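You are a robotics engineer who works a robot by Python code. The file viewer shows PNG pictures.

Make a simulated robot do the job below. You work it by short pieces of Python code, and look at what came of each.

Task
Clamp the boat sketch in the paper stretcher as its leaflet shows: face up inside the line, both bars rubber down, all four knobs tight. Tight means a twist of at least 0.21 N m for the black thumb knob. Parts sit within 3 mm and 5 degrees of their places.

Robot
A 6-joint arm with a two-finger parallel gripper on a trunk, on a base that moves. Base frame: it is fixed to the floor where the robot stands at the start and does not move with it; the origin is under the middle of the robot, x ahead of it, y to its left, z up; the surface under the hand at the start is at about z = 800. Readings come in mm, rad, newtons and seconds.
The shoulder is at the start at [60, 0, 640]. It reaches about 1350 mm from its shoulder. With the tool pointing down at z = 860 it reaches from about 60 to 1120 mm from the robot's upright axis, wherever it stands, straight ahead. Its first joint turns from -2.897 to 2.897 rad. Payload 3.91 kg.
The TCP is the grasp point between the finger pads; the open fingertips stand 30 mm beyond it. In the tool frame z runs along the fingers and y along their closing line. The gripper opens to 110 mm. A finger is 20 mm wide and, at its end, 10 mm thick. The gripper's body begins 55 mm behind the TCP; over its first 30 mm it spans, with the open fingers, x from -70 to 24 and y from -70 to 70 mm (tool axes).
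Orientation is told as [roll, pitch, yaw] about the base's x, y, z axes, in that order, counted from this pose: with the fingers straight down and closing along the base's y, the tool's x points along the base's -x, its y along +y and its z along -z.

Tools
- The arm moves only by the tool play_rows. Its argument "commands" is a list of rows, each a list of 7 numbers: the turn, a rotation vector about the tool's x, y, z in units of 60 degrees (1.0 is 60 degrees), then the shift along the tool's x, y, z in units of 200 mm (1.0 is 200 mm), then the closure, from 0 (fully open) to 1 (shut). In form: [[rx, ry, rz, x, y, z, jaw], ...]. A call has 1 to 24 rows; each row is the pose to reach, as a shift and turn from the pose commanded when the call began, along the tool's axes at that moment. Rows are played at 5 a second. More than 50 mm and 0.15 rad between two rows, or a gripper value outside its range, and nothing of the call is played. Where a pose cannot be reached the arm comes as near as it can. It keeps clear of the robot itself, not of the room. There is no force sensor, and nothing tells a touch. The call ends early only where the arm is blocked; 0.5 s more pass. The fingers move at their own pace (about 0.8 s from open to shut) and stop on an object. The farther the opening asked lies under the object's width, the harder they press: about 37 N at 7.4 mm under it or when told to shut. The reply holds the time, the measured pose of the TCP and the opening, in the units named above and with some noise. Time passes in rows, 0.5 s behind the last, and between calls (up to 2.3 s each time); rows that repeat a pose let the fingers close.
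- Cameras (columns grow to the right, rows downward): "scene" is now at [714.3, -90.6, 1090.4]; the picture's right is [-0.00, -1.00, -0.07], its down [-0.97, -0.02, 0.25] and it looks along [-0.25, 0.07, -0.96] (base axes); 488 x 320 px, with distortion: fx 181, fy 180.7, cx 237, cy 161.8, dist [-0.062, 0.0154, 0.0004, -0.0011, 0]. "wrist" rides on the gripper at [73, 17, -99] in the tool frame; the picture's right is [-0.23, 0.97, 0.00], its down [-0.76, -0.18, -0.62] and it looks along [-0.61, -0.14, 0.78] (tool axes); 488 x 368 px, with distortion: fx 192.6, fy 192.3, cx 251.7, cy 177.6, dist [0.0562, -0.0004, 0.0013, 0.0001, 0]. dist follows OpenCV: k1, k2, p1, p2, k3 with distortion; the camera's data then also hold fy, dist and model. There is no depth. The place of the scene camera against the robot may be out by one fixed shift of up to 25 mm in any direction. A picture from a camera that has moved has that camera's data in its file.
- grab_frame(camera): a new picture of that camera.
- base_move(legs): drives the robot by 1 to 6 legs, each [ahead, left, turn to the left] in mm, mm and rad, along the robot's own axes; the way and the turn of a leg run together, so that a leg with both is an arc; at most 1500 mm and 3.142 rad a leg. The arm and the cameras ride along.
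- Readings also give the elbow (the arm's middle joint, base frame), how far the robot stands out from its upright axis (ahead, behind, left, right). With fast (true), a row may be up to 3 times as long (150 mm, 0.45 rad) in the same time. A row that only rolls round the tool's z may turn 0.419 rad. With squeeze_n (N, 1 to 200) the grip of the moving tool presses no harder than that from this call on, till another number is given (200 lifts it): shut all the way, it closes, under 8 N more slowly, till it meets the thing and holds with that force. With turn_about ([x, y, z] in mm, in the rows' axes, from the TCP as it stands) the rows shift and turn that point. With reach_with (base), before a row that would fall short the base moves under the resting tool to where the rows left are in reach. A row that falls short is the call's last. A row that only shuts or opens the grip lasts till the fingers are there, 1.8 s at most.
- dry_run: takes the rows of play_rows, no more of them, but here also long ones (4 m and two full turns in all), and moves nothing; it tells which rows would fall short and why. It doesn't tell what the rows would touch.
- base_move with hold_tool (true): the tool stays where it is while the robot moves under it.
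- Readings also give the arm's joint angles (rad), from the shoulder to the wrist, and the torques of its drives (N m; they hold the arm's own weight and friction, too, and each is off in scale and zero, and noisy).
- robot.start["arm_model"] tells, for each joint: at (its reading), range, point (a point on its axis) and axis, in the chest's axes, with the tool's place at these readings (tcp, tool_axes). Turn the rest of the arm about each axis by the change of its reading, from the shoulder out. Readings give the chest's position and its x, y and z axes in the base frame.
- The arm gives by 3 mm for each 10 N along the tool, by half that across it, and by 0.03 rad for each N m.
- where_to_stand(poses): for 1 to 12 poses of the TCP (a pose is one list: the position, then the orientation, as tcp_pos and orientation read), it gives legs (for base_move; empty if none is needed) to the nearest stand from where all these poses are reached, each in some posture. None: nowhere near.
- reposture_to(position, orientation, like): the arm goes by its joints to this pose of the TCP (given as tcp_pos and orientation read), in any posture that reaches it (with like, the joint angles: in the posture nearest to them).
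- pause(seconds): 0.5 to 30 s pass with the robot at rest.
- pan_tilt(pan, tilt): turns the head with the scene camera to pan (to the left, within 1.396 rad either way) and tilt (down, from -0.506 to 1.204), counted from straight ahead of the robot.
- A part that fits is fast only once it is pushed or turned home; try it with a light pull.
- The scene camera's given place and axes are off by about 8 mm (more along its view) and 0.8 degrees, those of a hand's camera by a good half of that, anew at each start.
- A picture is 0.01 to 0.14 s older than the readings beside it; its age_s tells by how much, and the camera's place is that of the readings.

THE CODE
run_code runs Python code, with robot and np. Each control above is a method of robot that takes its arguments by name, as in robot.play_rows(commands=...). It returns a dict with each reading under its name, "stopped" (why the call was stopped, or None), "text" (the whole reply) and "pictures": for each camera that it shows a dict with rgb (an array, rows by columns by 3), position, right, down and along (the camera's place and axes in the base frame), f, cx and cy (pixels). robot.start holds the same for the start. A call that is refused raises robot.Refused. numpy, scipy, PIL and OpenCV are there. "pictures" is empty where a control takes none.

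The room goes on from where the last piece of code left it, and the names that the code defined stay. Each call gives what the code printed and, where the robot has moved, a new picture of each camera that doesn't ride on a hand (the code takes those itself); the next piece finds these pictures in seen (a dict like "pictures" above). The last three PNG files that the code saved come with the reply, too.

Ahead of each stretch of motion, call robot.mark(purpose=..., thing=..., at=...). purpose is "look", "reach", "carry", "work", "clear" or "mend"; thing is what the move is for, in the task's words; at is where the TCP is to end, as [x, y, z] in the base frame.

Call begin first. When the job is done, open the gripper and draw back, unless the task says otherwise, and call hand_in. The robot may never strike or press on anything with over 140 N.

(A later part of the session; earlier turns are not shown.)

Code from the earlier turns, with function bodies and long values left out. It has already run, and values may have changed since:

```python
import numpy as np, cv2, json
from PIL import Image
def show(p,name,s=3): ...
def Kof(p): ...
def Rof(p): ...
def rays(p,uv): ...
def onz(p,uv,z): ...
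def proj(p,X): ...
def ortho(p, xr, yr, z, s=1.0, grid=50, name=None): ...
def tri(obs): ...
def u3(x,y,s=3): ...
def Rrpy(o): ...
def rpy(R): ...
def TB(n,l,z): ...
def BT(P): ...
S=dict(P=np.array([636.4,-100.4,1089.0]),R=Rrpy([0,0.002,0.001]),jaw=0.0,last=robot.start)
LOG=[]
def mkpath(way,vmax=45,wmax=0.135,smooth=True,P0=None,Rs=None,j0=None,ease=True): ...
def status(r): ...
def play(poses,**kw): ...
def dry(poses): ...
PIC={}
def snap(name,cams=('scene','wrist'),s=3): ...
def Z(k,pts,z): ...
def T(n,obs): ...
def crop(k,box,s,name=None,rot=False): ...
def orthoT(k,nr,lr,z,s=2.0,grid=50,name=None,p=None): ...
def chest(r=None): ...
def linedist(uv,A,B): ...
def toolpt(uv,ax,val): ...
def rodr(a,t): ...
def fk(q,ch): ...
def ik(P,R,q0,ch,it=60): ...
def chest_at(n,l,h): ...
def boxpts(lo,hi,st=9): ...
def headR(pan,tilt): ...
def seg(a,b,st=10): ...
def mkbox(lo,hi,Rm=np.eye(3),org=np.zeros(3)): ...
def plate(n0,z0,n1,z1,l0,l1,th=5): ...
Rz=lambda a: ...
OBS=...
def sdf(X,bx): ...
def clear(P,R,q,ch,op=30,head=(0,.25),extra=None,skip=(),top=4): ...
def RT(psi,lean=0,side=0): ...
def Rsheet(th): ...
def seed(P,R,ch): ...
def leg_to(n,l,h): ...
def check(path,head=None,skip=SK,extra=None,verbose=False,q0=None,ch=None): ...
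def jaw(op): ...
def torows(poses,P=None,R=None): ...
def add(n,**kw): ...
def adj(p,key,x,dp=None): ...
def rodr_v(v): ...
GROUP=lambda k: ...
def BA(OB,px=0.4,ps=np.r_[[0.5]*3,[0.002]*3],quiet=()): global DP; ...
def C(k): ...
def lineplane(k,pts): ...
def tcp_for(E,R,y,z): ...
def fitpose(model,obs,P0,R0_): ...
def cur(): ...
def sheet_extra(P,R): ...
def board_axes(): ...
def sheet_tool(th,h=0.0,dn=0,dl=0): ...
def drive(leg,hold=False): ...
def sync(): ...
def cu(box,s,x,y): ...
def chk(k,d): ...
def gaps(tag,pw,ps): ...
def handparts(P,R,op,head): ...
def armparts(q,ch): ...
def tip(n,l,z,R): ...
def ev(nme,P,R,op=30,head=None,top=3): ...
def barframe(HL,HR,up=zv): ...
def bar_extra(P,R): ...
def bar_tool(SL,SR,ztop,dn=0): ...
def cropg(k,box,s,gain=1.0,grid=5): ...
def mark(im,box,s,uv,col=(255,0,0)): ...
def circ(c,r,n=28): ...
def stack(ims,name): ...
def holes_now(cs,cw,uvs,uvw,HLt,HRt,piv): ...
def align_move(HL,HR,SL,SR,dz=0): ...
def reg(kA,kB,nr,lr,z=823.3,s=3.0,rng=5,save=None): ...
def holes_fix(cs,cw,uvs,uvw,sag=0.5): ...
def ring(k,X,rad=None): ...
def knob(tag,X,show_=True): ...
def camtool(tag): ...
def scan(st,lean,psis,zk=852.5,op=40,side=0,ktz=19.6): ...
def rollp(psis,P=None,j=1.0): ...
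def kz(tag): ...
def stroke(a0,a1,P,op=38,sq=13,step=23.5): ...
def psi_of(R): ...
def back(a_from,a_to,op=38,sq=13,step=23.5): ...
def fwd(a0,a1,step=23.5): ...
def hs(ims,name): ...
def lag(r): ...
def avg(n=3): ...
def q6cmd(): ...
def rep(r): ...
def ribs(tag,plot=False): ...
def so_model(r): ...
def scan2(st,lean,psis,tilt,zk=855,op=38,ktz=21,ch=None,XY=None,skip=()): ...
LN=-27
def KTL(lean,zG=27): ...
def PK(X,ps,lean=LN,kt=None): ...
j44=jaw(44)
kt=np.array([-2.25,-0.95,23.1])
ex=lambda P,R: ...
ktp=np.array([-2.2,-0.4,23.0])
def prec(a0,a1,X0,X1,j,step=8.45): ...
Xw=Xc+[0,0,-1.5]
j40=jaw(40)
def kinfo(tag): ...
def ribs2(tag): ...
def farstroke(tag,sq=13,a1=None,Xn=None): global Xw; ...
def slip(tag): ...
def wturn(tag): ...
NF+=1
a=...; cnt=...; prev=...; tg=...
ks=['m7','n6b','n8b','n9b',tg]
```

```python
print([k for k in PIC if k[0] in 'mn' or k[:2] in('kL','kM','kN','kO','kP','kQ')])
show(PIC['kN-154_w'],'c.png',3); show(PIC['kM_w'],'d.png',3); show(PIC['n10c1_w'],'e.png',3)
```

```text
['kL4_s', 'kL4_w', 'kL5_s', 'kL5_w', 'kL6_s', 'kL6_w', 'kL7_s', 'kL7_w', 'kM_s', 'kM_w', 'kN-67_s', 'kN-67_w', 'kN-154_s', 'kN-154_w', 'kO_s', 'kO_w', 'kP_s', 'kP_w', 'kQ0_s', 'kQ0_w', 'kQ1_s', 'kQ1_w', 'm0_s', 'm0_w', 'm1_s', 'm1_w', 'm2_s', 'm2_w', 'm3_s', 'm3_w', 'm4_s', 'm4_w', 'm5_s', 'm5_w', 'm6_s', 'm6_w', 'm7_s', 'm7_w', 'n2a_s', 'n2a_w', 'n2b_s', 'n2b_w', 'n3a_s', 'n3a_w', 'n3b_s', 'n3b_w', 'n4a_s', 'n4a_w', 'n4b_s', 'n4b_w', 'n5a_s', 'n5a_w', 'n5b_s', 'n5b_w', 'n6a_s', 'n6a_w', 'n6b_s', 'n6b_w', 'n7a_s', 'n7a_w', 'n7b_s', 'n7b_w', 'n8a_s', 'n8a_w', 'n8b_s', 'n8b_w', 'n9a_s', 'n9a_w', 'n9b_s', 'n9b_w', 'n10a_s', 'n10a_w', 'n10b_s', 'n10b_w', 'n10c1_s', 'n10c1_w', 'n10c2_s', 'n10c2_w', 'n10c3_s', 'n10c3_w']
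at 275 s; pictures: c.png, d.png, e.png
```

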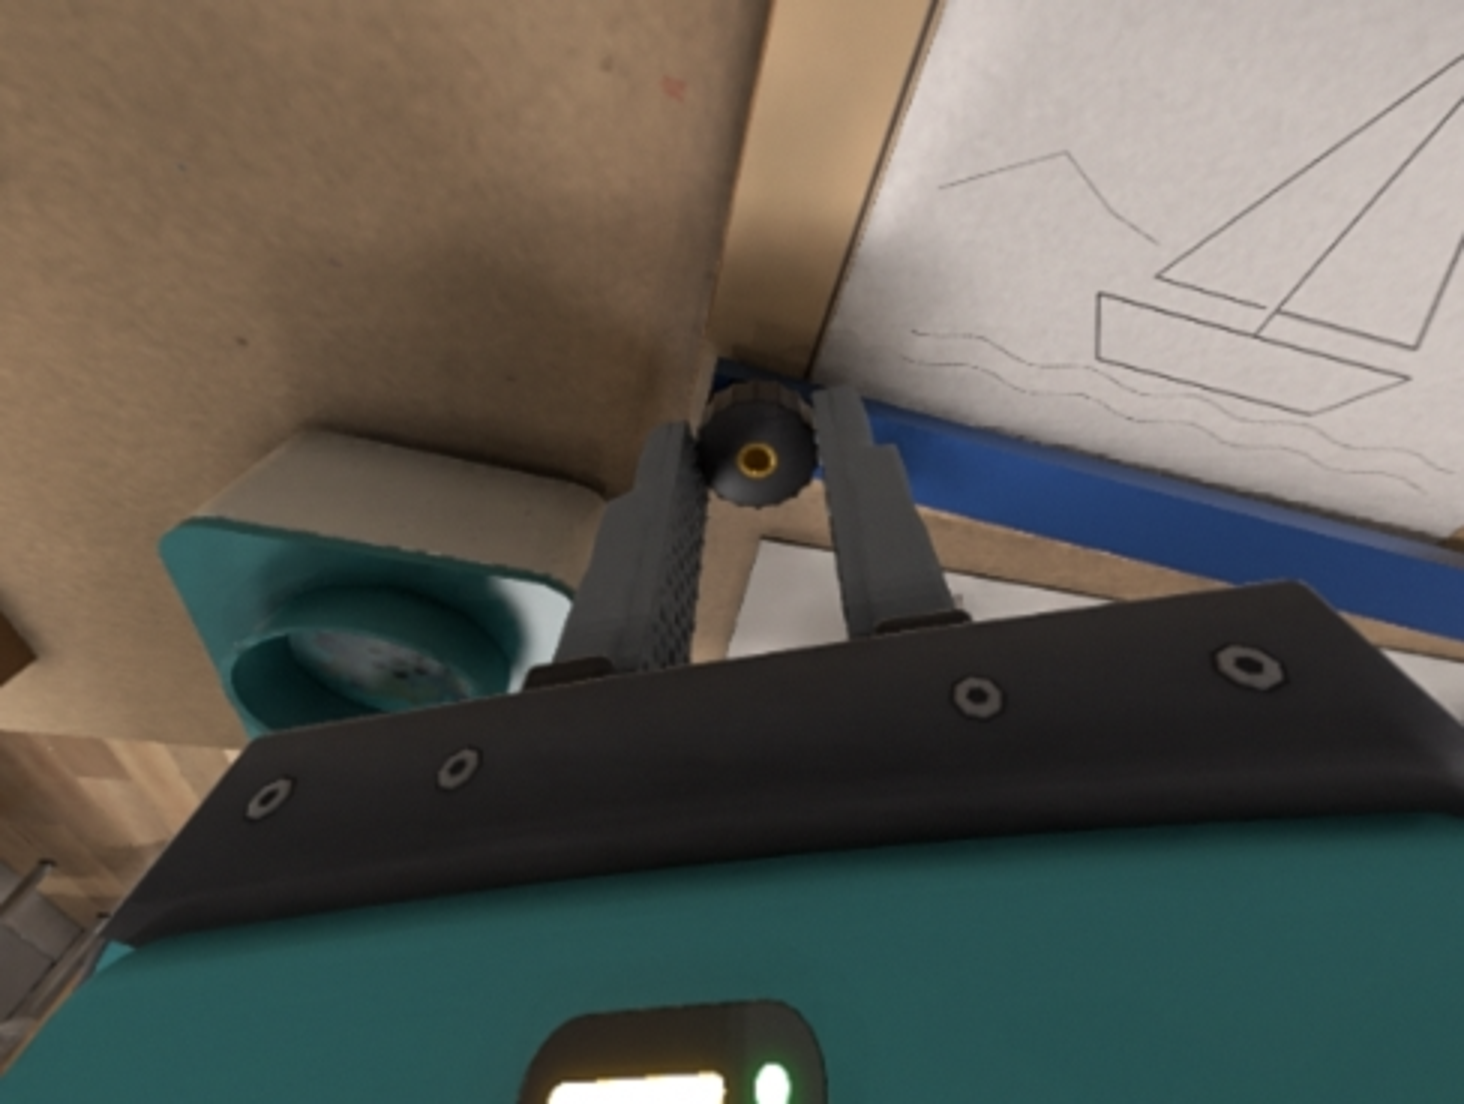

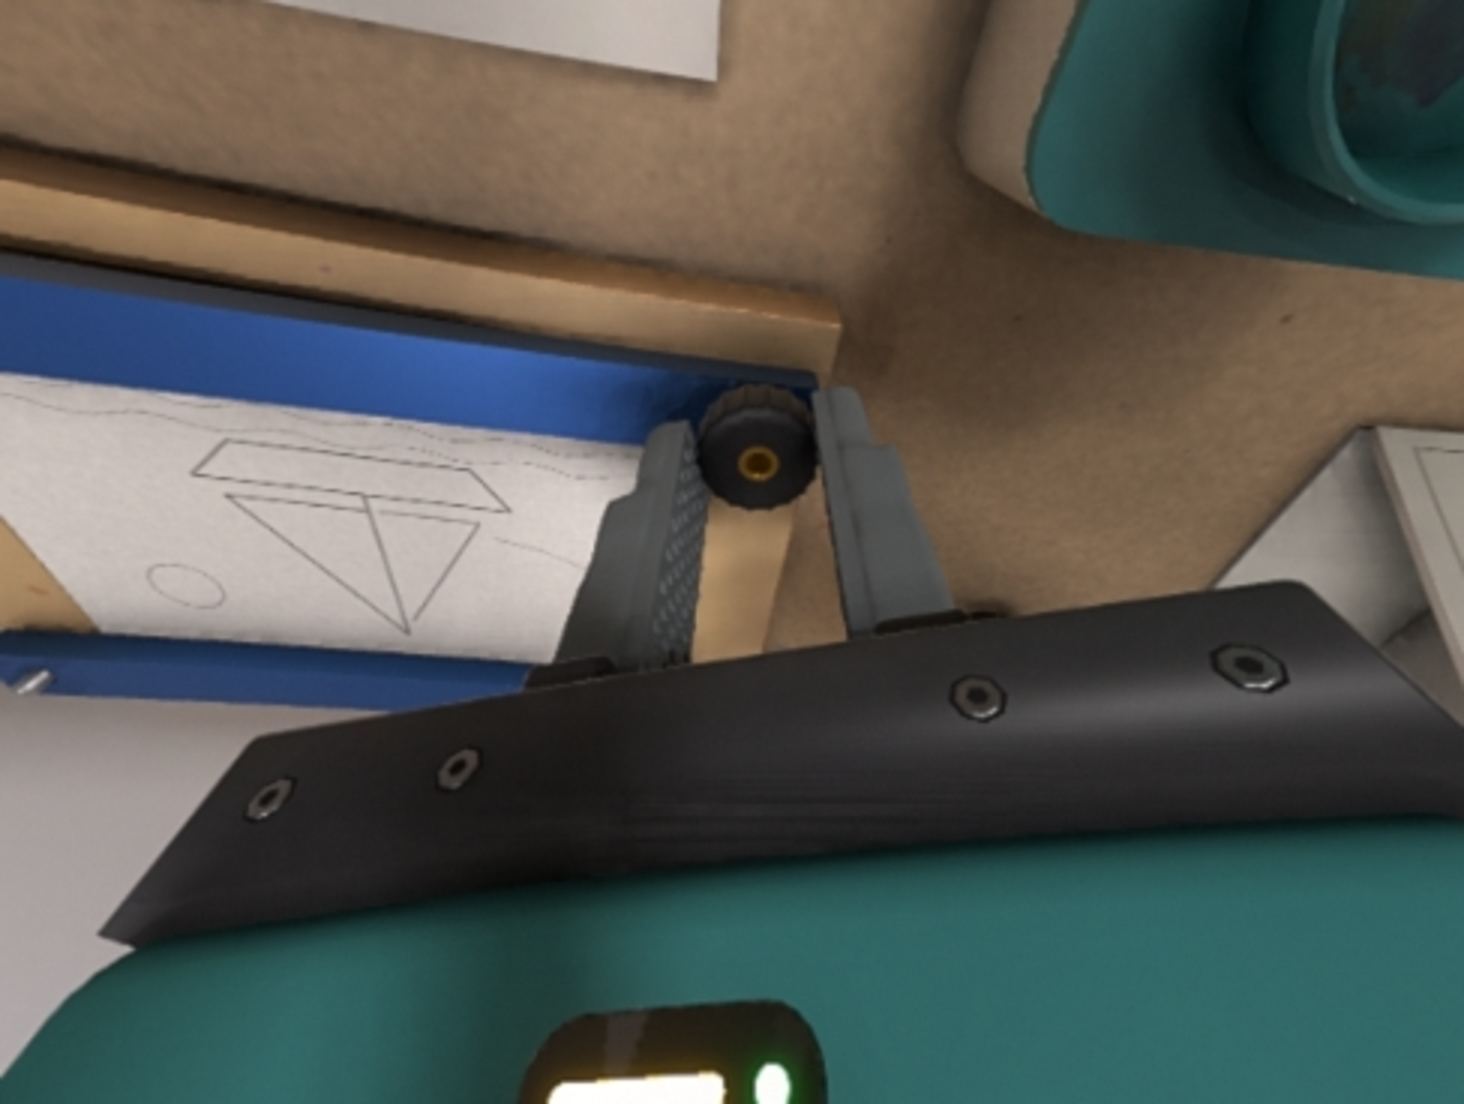

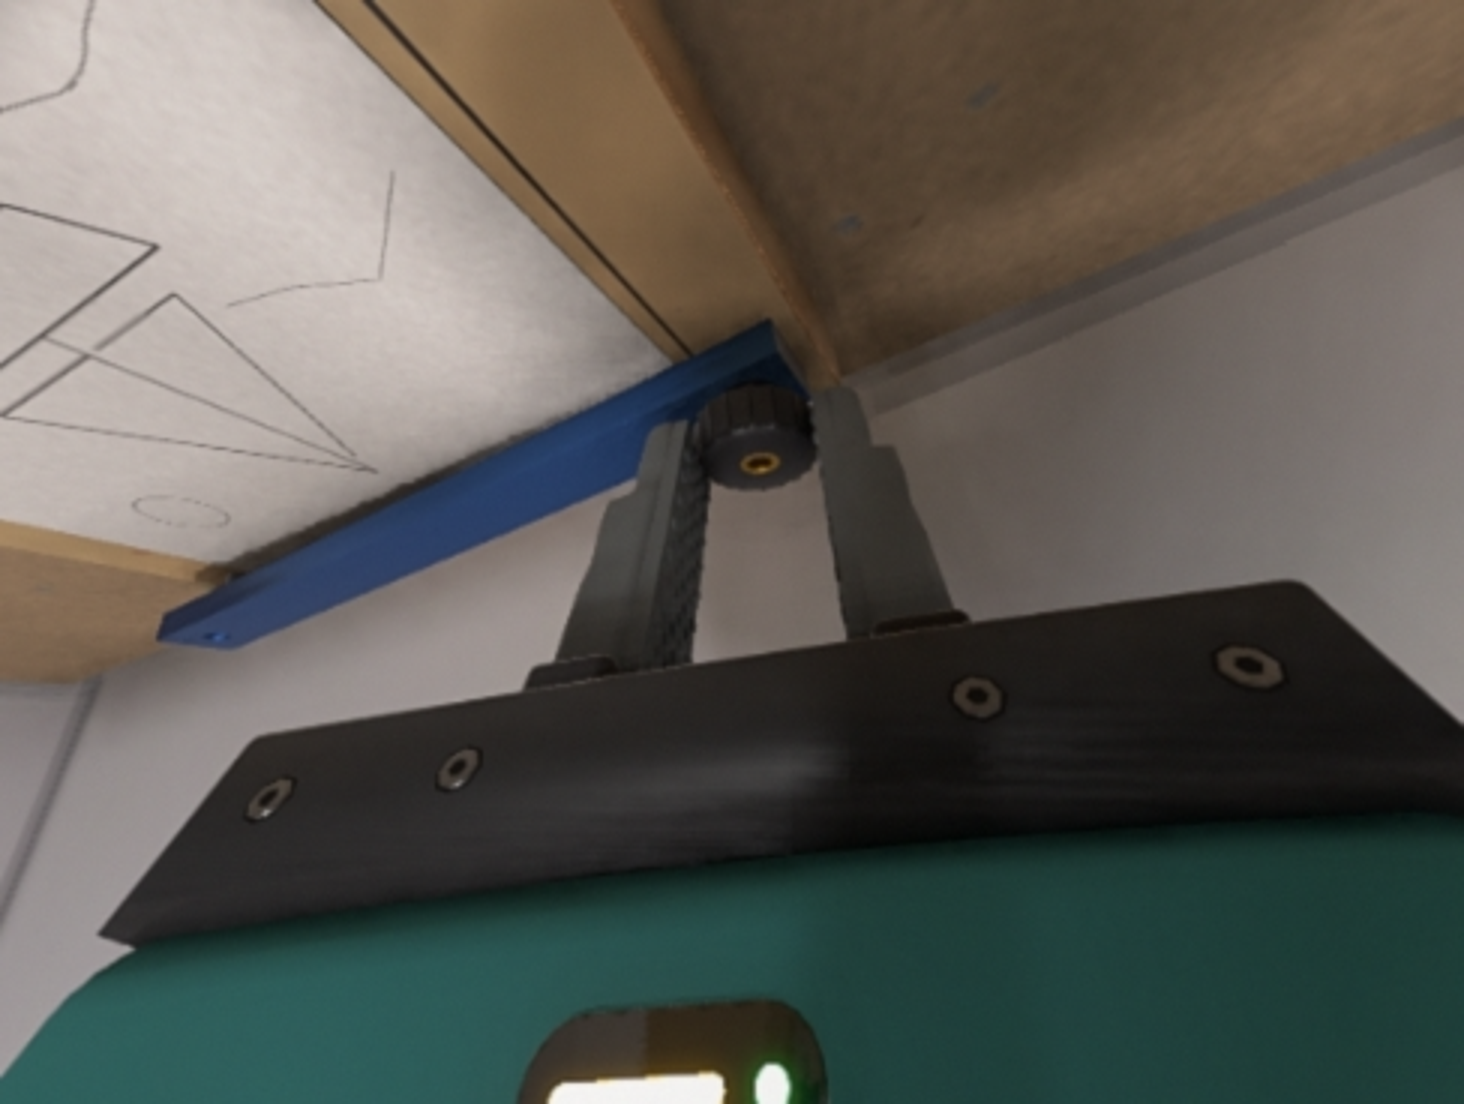

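```python
robot.mark(purpose='look',thing='right ends of the two bars',at=[float(x) for x in cur()[0]])
print(clear(*cur(),np.array(S['last']['joint angles']),chest(),op=29,head=(0,-0.05),skip=[('finger',o) for o in ('bar2','board','table','sFL')]))
r=robot.pan_tilt(pan=0.0,tilt=-0.05); LOG.append(r); S['last']=r; print(r['head pan, tilt'],r['stands out'])
snap('o1',s=3)
```

```text
[(15, 'head', 'wall'), (18, 'rail', 'wall'), (23, 'body', 'wall'), (24, 'wrist', 'leaf2')]
[-0.002, -0.049] [669.0, 305.0, 305.0, 305.0]
at 277 s; pictures: scene, scene.png, wrist.png
```

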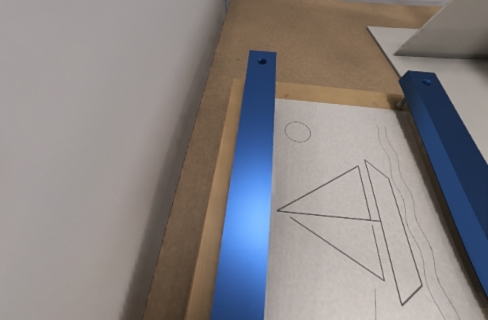

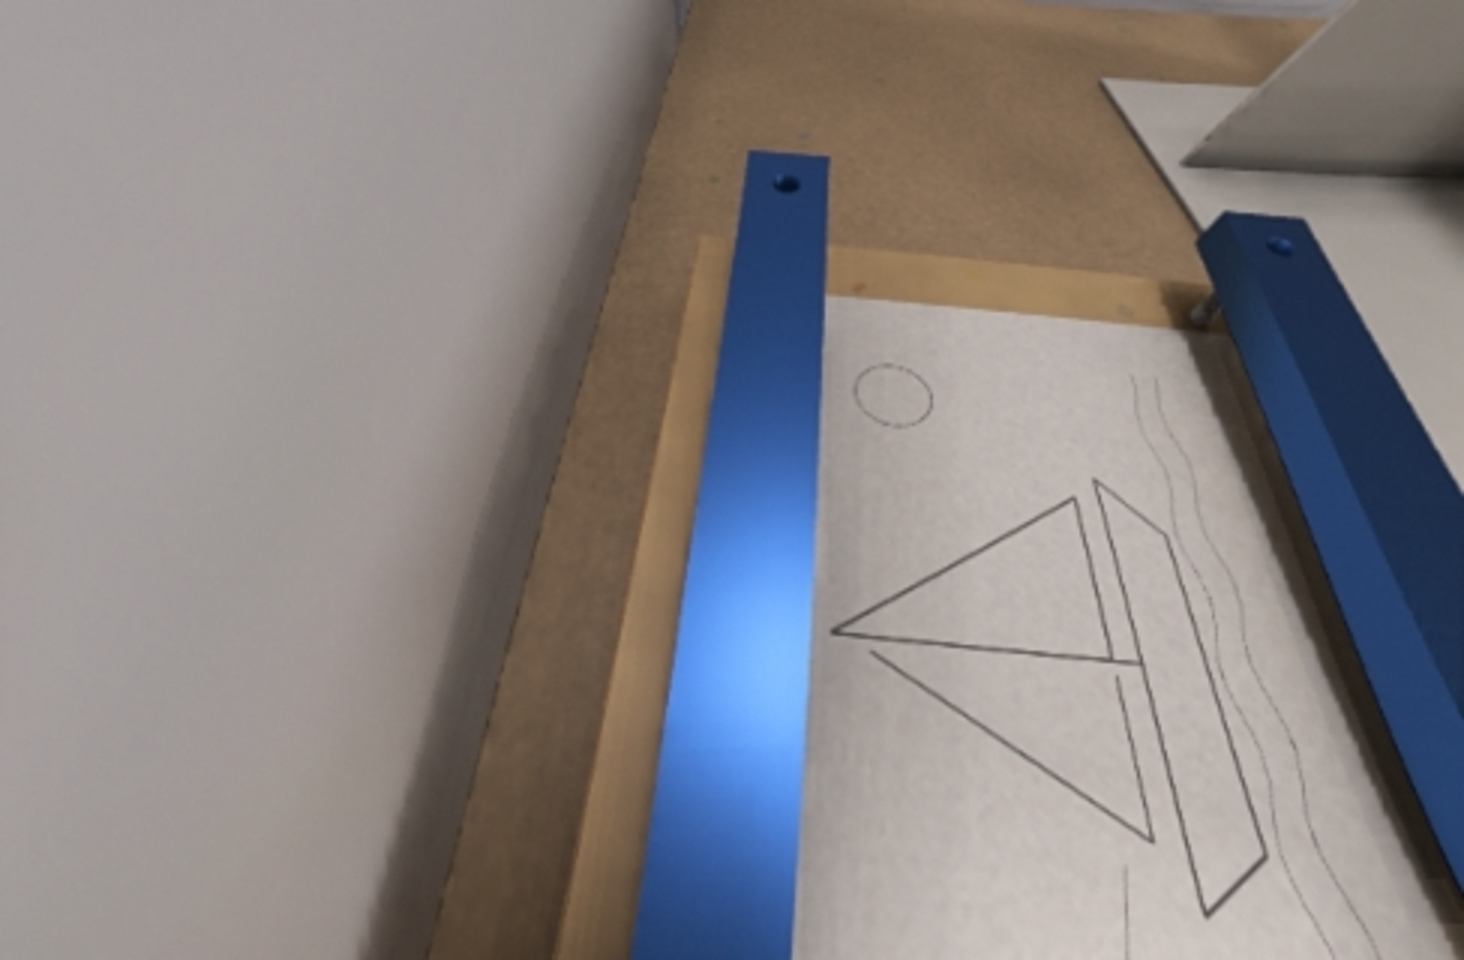

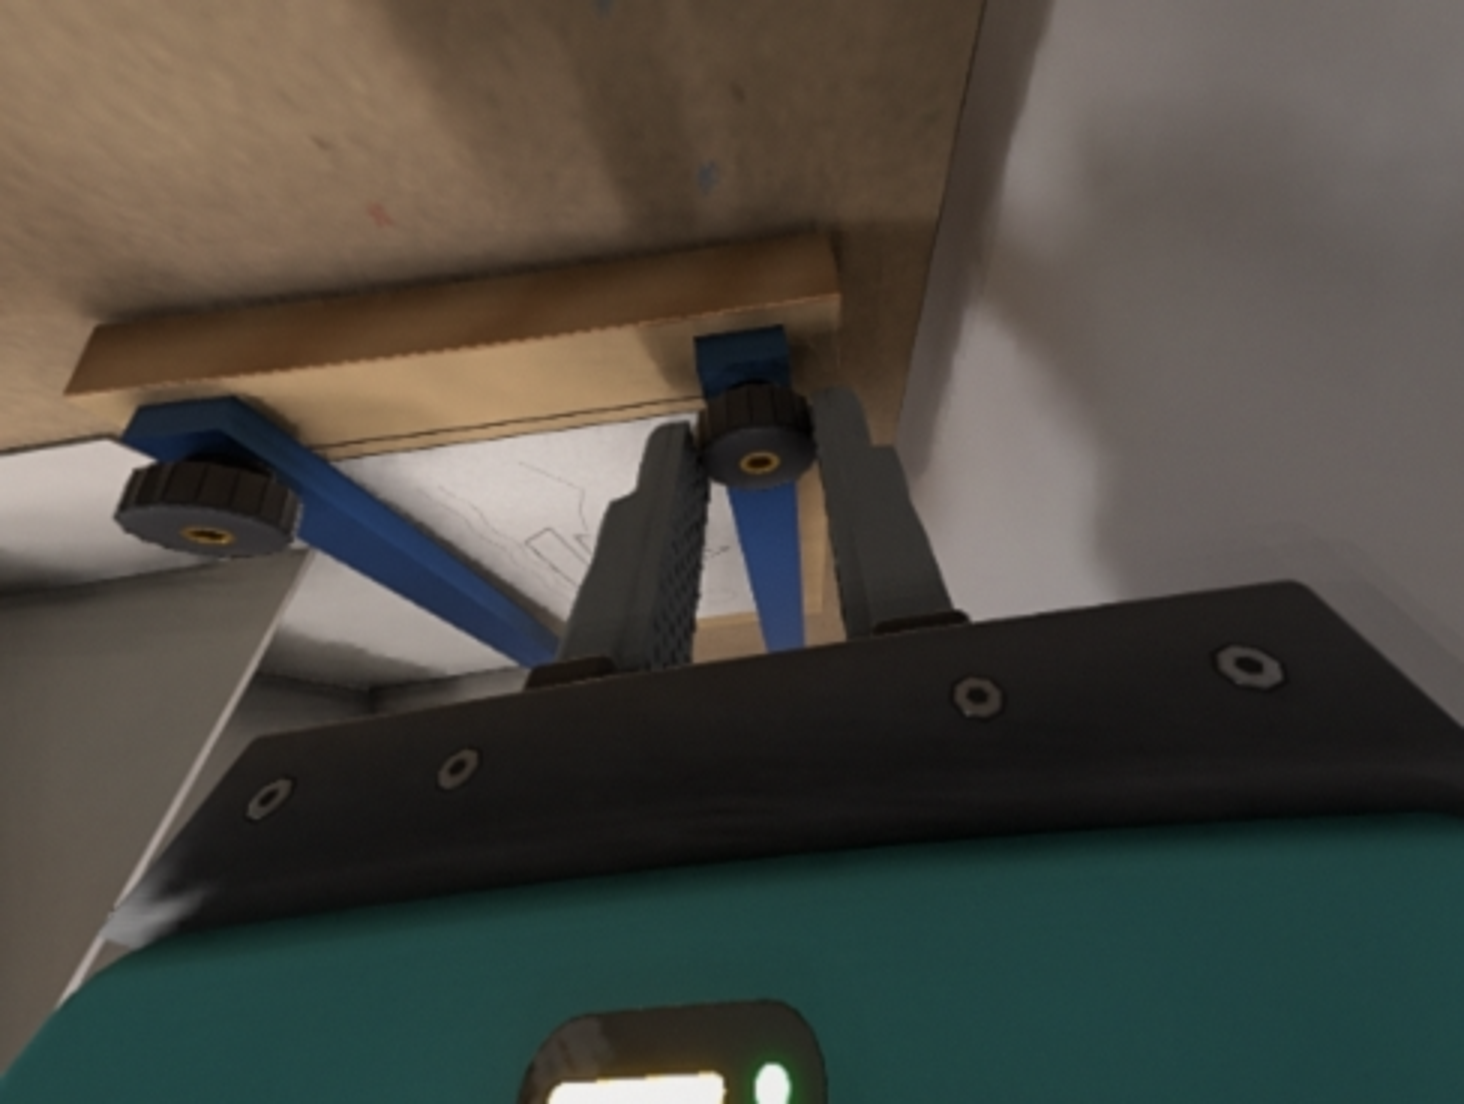

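```python
def gapprof(k,n0,n1,l0,l1,z,res=0.1):
    ns=np.arange(n0,n1,1.0); ls=np.arange(l0,l1,res); c=C(k); out=[]
    g=PIC[k]['rgb'].astype(np.float32)
    for n in ns:
        sh=-(n-600)*0.029
        pts=np.array([TB(n,l+sh,z) for l in ls]); u=proj(c,pts).astype(np.float32)
        out.append(cv2.remap(g,u[None,:,0],u[None,:,1],cv2.INTER_CUBIC)[0])
    return ls,np.array(out)
rows=[]
for k in ('kD_s','m3_s','m7_s','n3b_s','n6b_s','n8b_s','n9b_s','n10c3_s'):
    ls,o=gapprof(k,555,660,-268,-244,824.5,res=0.05)
    im=np.clip(o*1.25,0,255).astype(np.uint8); im=np.ascontiguousarray(im)
    cv2.putText(im,k,(5,15),0,0.5,(255,0,0),1)
    for l in range(-268,-244): cv2.line(im,(int((l+268)/0.05),100),(int((l+268)/0.05),105),(0,0,255),1)
    rows.append(im)
Image.fromarray(np.hstack([np.vstack(rows[:4]),np.vstack(rows[4:])])).resize((1440,630)).save('c.png')
```

```text
at 277 s; pictures: c.png
```

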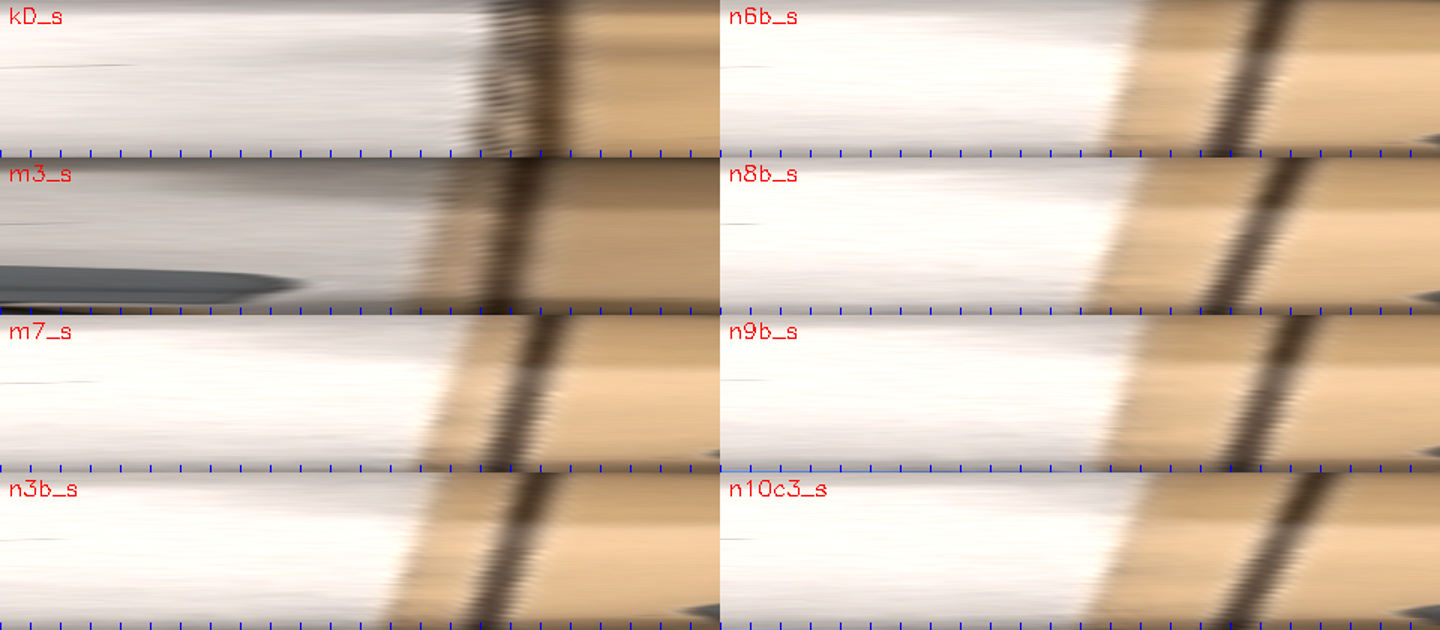

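```python
robot.mark(purpose='mend',thing='thumb knob (rear left): back off so the bar lies flat',at=[float(x) for x in PK(Xw,82,kt=ktp)])
r=robot.pan_tilt(pan=0.0,tilt=0.515); LOG.append(r); S['last']=r; print(r['head pan, tilt'],r['text'][-40:])
r=play(prec(-86,82,Xw,Xw,1.0)); rep(r); snap('o2',s=0); print(kinfo('o2'),ribs2('o2'))
r=play([(S['P'].copy(),S['R'],j40)]+prec(82,-86,Xw,Xw,j40)+[(PK(Xw,-86,kt=ktp),RT(-86,LN),1.0)],squeeze_n=15)
snap('o3',s=2); print(kinfo('o3'),ribs2('o3'))
hs([cropg(k+'_w',(228,100,288,225),6,1.8) for k in ('n8b','n9b','n10c3','o3')],'c.png')
```

```text
[-0.002, 0.515] 6, 1.0]]
head pan, tilt: [-0.002, 0.515]
t 282.9 tcp [706.7, 123.6, 874.5] ori [0.0, -0.48, 1.965] open 28.3 | meas-cmd [-2.4  2.9  0.2] [ 8.  3. -0.] mrad | stopped None
   q [0.538, 0.098, 0.0, 1.864, 0.44, 1.408, -2.124] tau [3.72, -26.85, -0.01, -18.99, -0.72, -1.12, -0.27]
   psi 82 tau6 -0.17 lag 0.2 dq6 -1.1 open 28.3
knob [ 673.5 -242.   854.7] in tool [-1.1 -0.7 22.9] [2.3 7.3 0.9]
t 288.6 tcp [695.6, 144.5, 874.1] ori [-0.001, -0.465, -0.97] open 28.9 | meas-cmd [-2.4  1.8 -0.2] [ 5.  4. -4.] mrad | stopped None
   q [0.204, -0.024, 0.0, 2.002, -0.51, 1.072, 1.496] tau [1.73, -24.81, 0.52, -21.71, -1.03, -0.62, -0.04]
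knob [ 673.4 -242.1  854.3] in tool [-2.2  0.3 23.2] [8.8 5.4 1.4]
at 289 s; pictures: scene, scene.png, wrist.png, c.png
```

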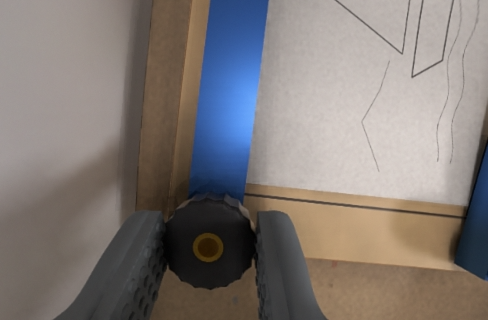

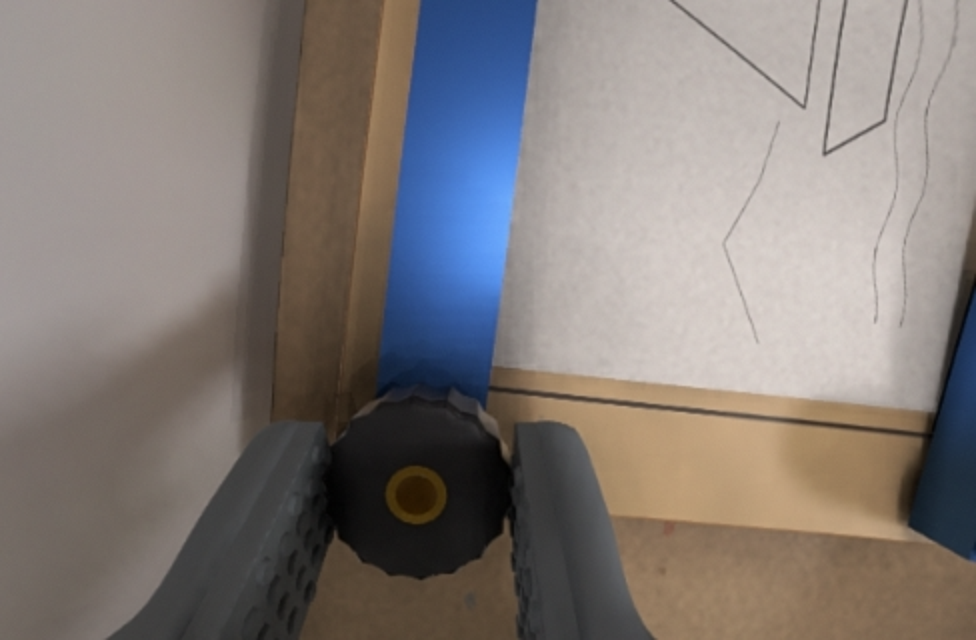

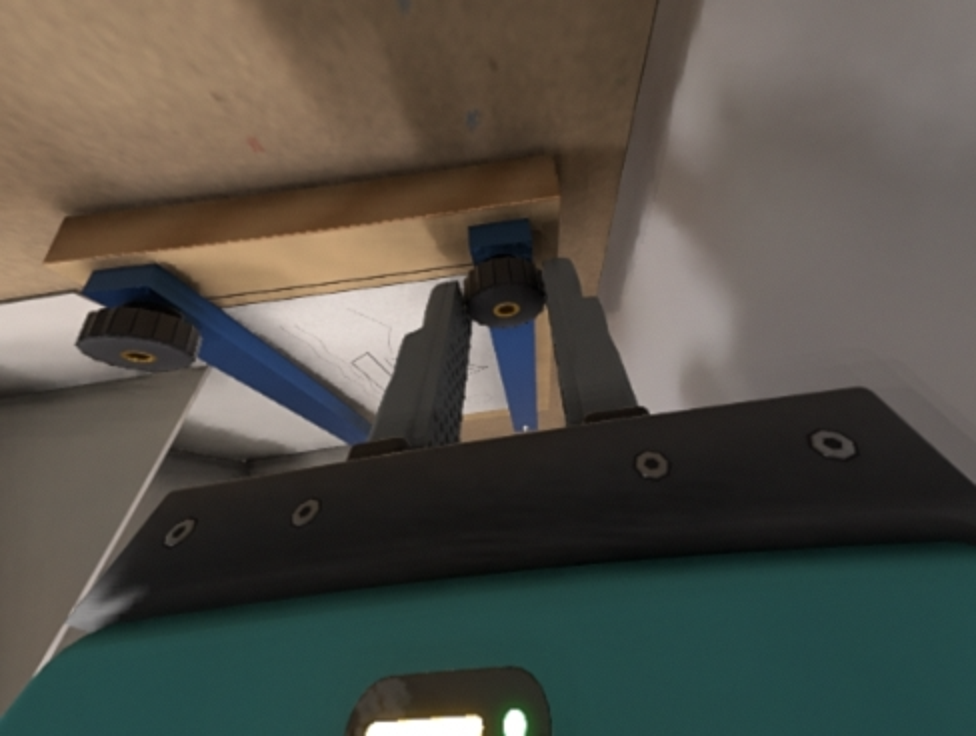

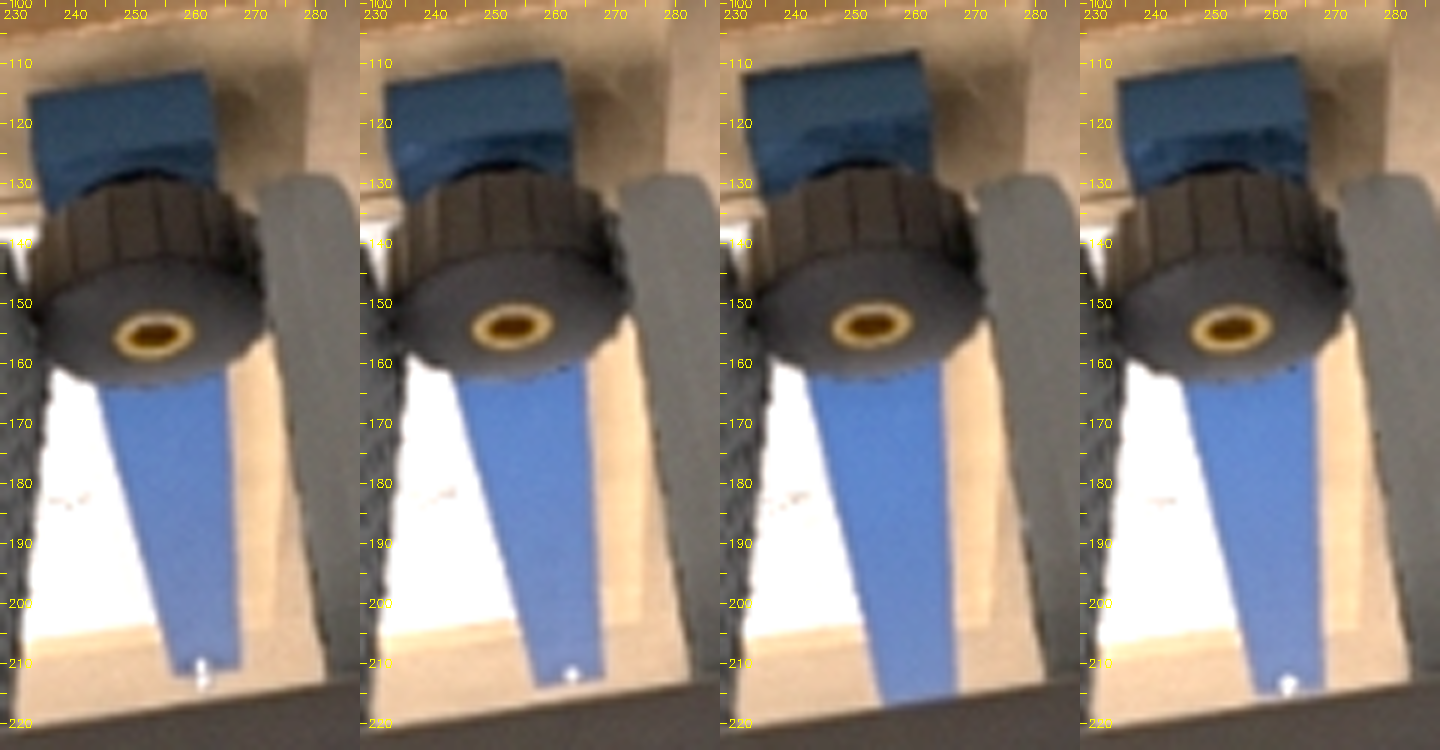

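```python
r=play(prec(-86,82,Xw,Xw+[0,0,0.4],1.0)); rep(r); snap('o4',s=0); print(kinfo('o4'),ribs2('o4'))
KFL=knob('o4',cur()[0]+cur()[1]@kt)
KNL=knob('o4',np.r_[585.9,70.9,855.],show_=False) if False else None
OBS['kFL']=mkbox([-15,-15,-16],[15,15,0],org=BT(KFL))
P0=S['P'].copy(); R0_=S['R']
PN=np.array([586.3,70.0,872.5])
way=[(P0+[0,0,26],RT(82,LN),j40,14),(0.5*(P0+PN)+[0,0,42],RT(72,-13),j44),(PN+[0,0,34],RT(55,0),j44)]
pB=[(P0,R0_,j40)]+mkpath(way,wmax=0.147,j0=j40)
check(pB[2:])
robot.mark(purpose='mend',thing='thumb knob (front left): back off so the bar lies flat',at=[float(x) for x in PN])
play(pB); snap('o5',s=2); KNL=knob('o5',np.r_[585.9,70.9,855.]); print(KNL, BT(np.r_[585.9,70.9,855.]))
```

```text
t 293.1 tcp [707.7, 123.0, 875.5] ori [0.0, -0.478, 1.958] open 28.8 | meas-cmd [-1.4  2.3  0.8] [ 6.  3. -7.] mrad | stopped None
   q [0.539, 0.098, 0.0, 1.864, 0.44, 1.407, -2.117] tau [2.58, -31.97, 0.25, -20.38, 0.19, 0.14, -0.08]
   psi 82 tau6 0.02 lag 6.4 dq6 3.2 open 28.8
knob [ 674.8 -243.1  856. ] in tool [-1.3 -1.4 22.7] [ 7.9 12.4  1.1]
o4 ring px [286.25 209.  ] 30.3 [252.63 153.93] 8.2 nlz [ 674.83 -243.1   855.97] [1.3, 1.3] in tool [-1.32 -1.39 22.68]
rows 6 worst [((13, 0), ('finger', 'kFL')), ((18, 0), ('rail', 'wall')), ((18, 0), ('wrist', 'wall')), ((19, 0), ('head', 'wall')), ((21, 5), ('finger', 'kNL')), ((21, 5), ('wcam', 'leaf1')), ((23, 0), ('body', 'wall'))] q end [ 0.47 -0.18  2.06 -0.    1.27 -1.46]
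t 295.6 tcp [583.7, 72.2, 906.1] ori [-0.005, -0.001, 1.495] open 43.6 | meas-cmd [-2.6  2.2 -0.4] [ 1. -5.  1.] mrad | stopped None
   q [0.471, -0.194, 0.0, 2.066, 0.0, 1.262, -1.461] tau [1.54, -14.74, -0.05, -18.99, 0.07, 0.4, -0.12]
o5 ring px [267.85 168.68] 20.9 [249.82 135.25] 10.9 nlz [ 542.86 -235.58  855.16] [0.5, 0.5] in tool [-1.57 -3.12 50.96]
[587.19  73.56 855.16] [ 540.4  -237.22  855.  ]
at 296 s; pictures: scene, scene.png, wrist.png
```

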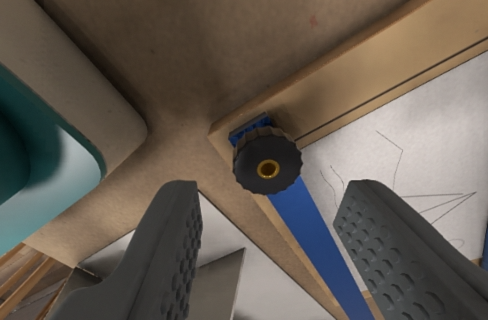

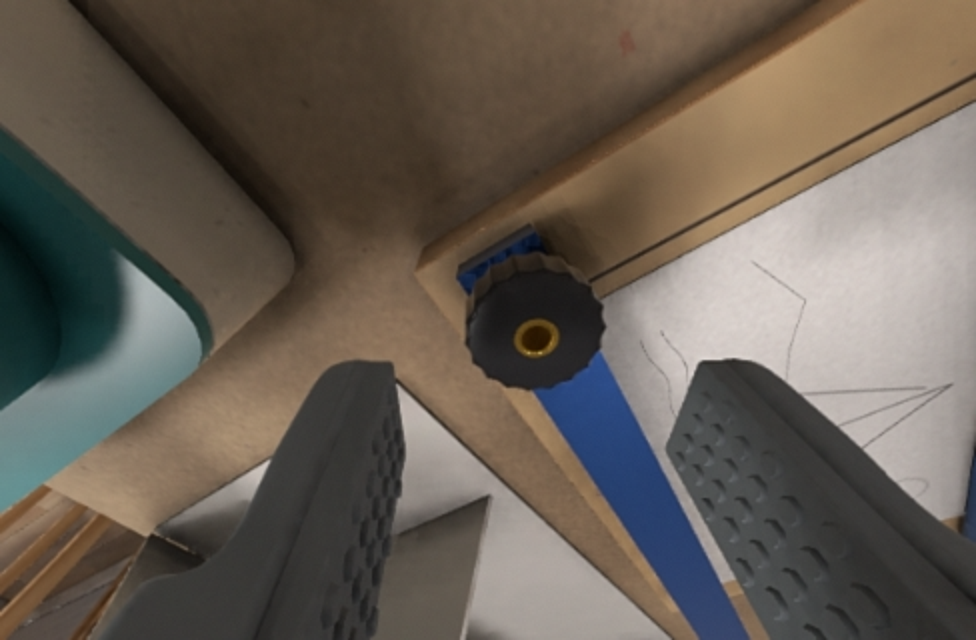

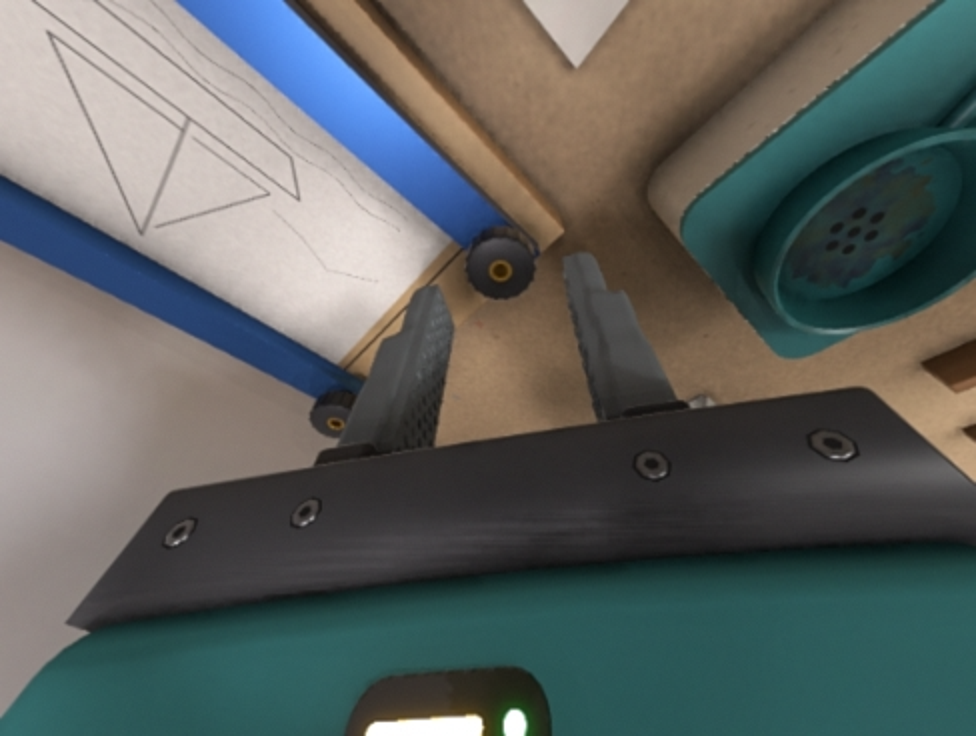

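```python
PN=np.array([587.3,72.2,872.5]); j42=jaw(42)
p=mkpath([(PN+[0,0,10],RT(39),j44,14),(PN,RT(31),j42,10)],wmax=0.147)
a=31; p+=[(PN,RT(x),j42) for x in np.linspace(a,-154,9)[1:]]+[(PN,RT(-154),1.0)]
p+=[(PN,RT(x),1.0) for x in (-150,-145,-138,-130,-124)]
check(p,skip=[('finger',o) for o in ('bar1','board','table','sNL','kNL')])
r=play(p,squeeze_n=200); rep(r); snap('o6',s=2); print(ribs('o6'))
```

```text
rows 17 worst [((18, 10), ('head', 'leaf1')), ((19, 8), ('finger', 'fount')), ((22, 0), ('wcam', 'leaf1')), ((26, 10), ('head', 'cup')), ((31, 10), ('head', 'fount')), ((34, 8), ('rail', 'cup')), ((37, 1), ('finger', 'cup'))] q end [ 0.47 -0.16  2.11 -0.    1.2   1.66]
t 300.1 tcp [586.0, 74.3, 873.1] ori [0.003, 0.0, -1.625] open 28.5 | meas-cmd [-1.3  2.1  0.6] [-0. -3.  5.] mrad | stopped None
   q [0.468, -0.175, 0.0, 2.11, 0.0, 1.201, 1.665] tau [0.84, -14.83, 0.19, -19.0, 0.08, 0.35, -0.09]
   psi -124 tau6 0.01 lag -5.1 dq6 0.1 open 28.5
(np.float64(18.898905687128025), np.float64(12.982895037635132), np.float64(1.2442523612477103))
at 300 s; pictures: scene, scene.png, wrist.png
```

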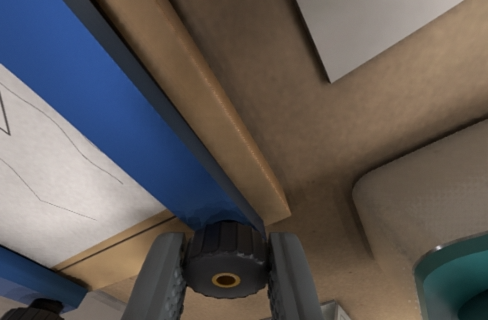

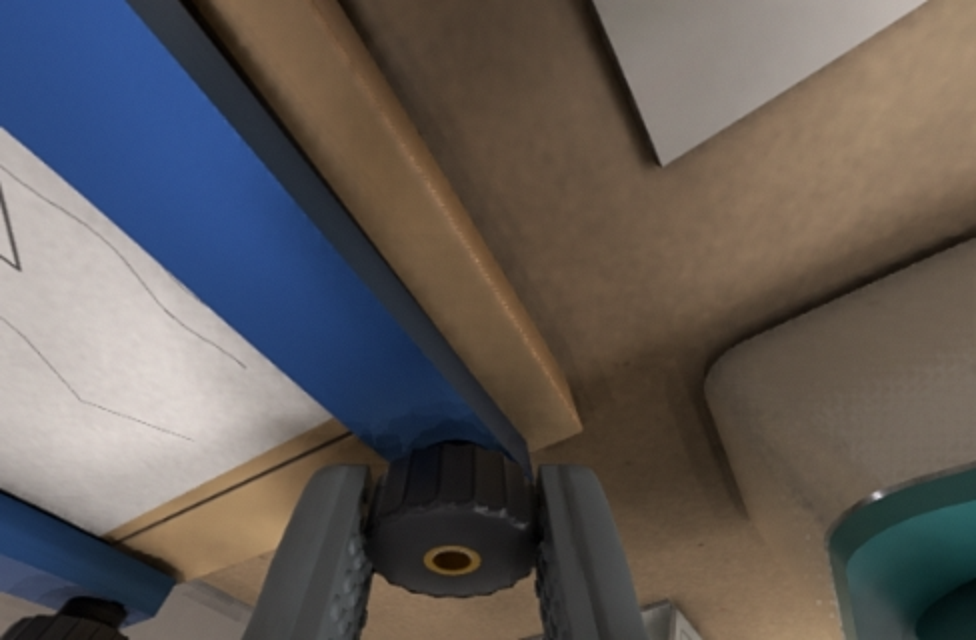

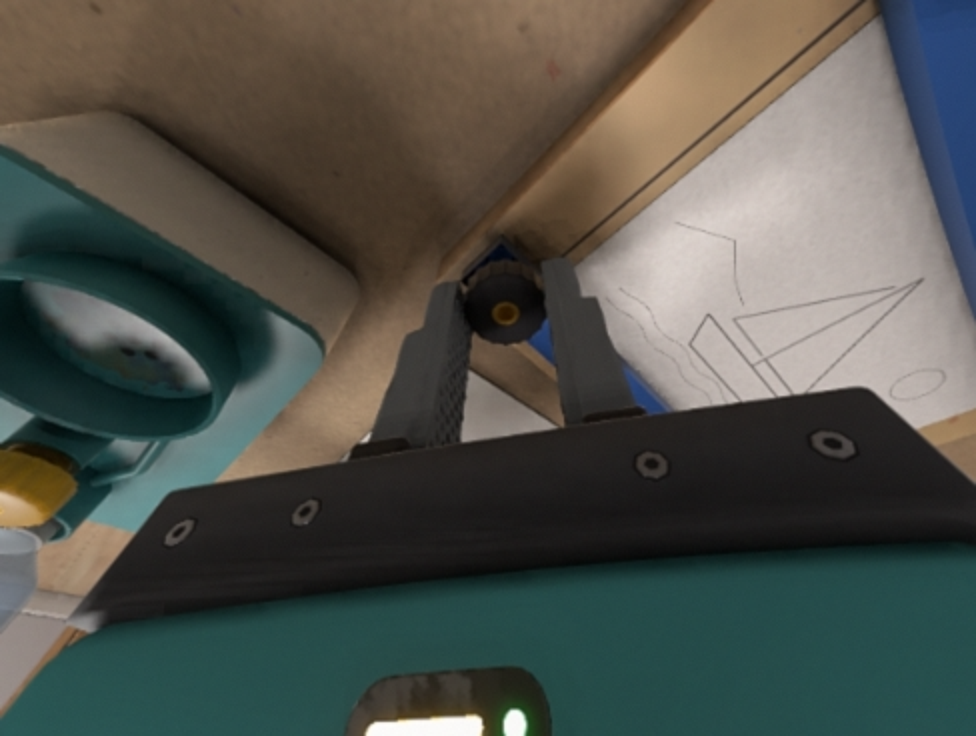

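```python
r=play([(PN,RT(x),1.0) for x in np.linspace(-124,80,10)[1:]],squeeze_n=18); rep(r); snap('o7',s=0); print(ribs('o7'))
p=[(PN,RT(80),jaw(38))]+[(PN,RT(x),jaw(38)) for x in np.linspace(80,-154,11)[1:]]+[(PN,RT(-154),1.0)]
r=play(p); snap('o8',s=2); print(ribs('o8'))
hs([cropg(k,(380,150,488,230),5,1.5) for k in ('kI_w','kL6_w','kL7_w','kN-154_w','o8_w')][-3:],'c.png')
```

```text
t 302.4 tcp [585.7, 74.1, 873.8] ori [-0.001, -0.003, 1.932] open 28.6 | meas-cmd [-1.6  1.9  1.3] [3. 0. 2.] mrad | stopped None
   q [0.469, -0.175, 0.0, 2.108, 0.002, 1.204, -1.901] tau [-0.15, -15.43, 0.06, -17.95, 0.83, 0.38, -0.07]
   psi 80 tau6 0.03 lag -1.7 dq6 -5.8 open 28.6
(np.float64(0.2587763109623186), np.float64(18.2120624837016), np.float64(1.10685464943215))
t 306.1 tcp [584.5, 74.2, 872.8] ori [-0.004, 0.003, -2.157] open 28.2 | meas-cmd [-2.8  2.   0.3] [ 5.  2. -3.] mrad | stopped None
   q [0.469, -0.175, 0.0, 2.108, 0.005, 1.206, 2.187] tau [-0.15, -15.18, 0.34, -18.98, 0.05, -0.05, 0.0]
(np.float64(14.266304022369416), np.float64(17.396652798266445), np.float64(1.7242559855382191))
at 306 s; pictures: scene, scene.png, wrist.png, c.png
```

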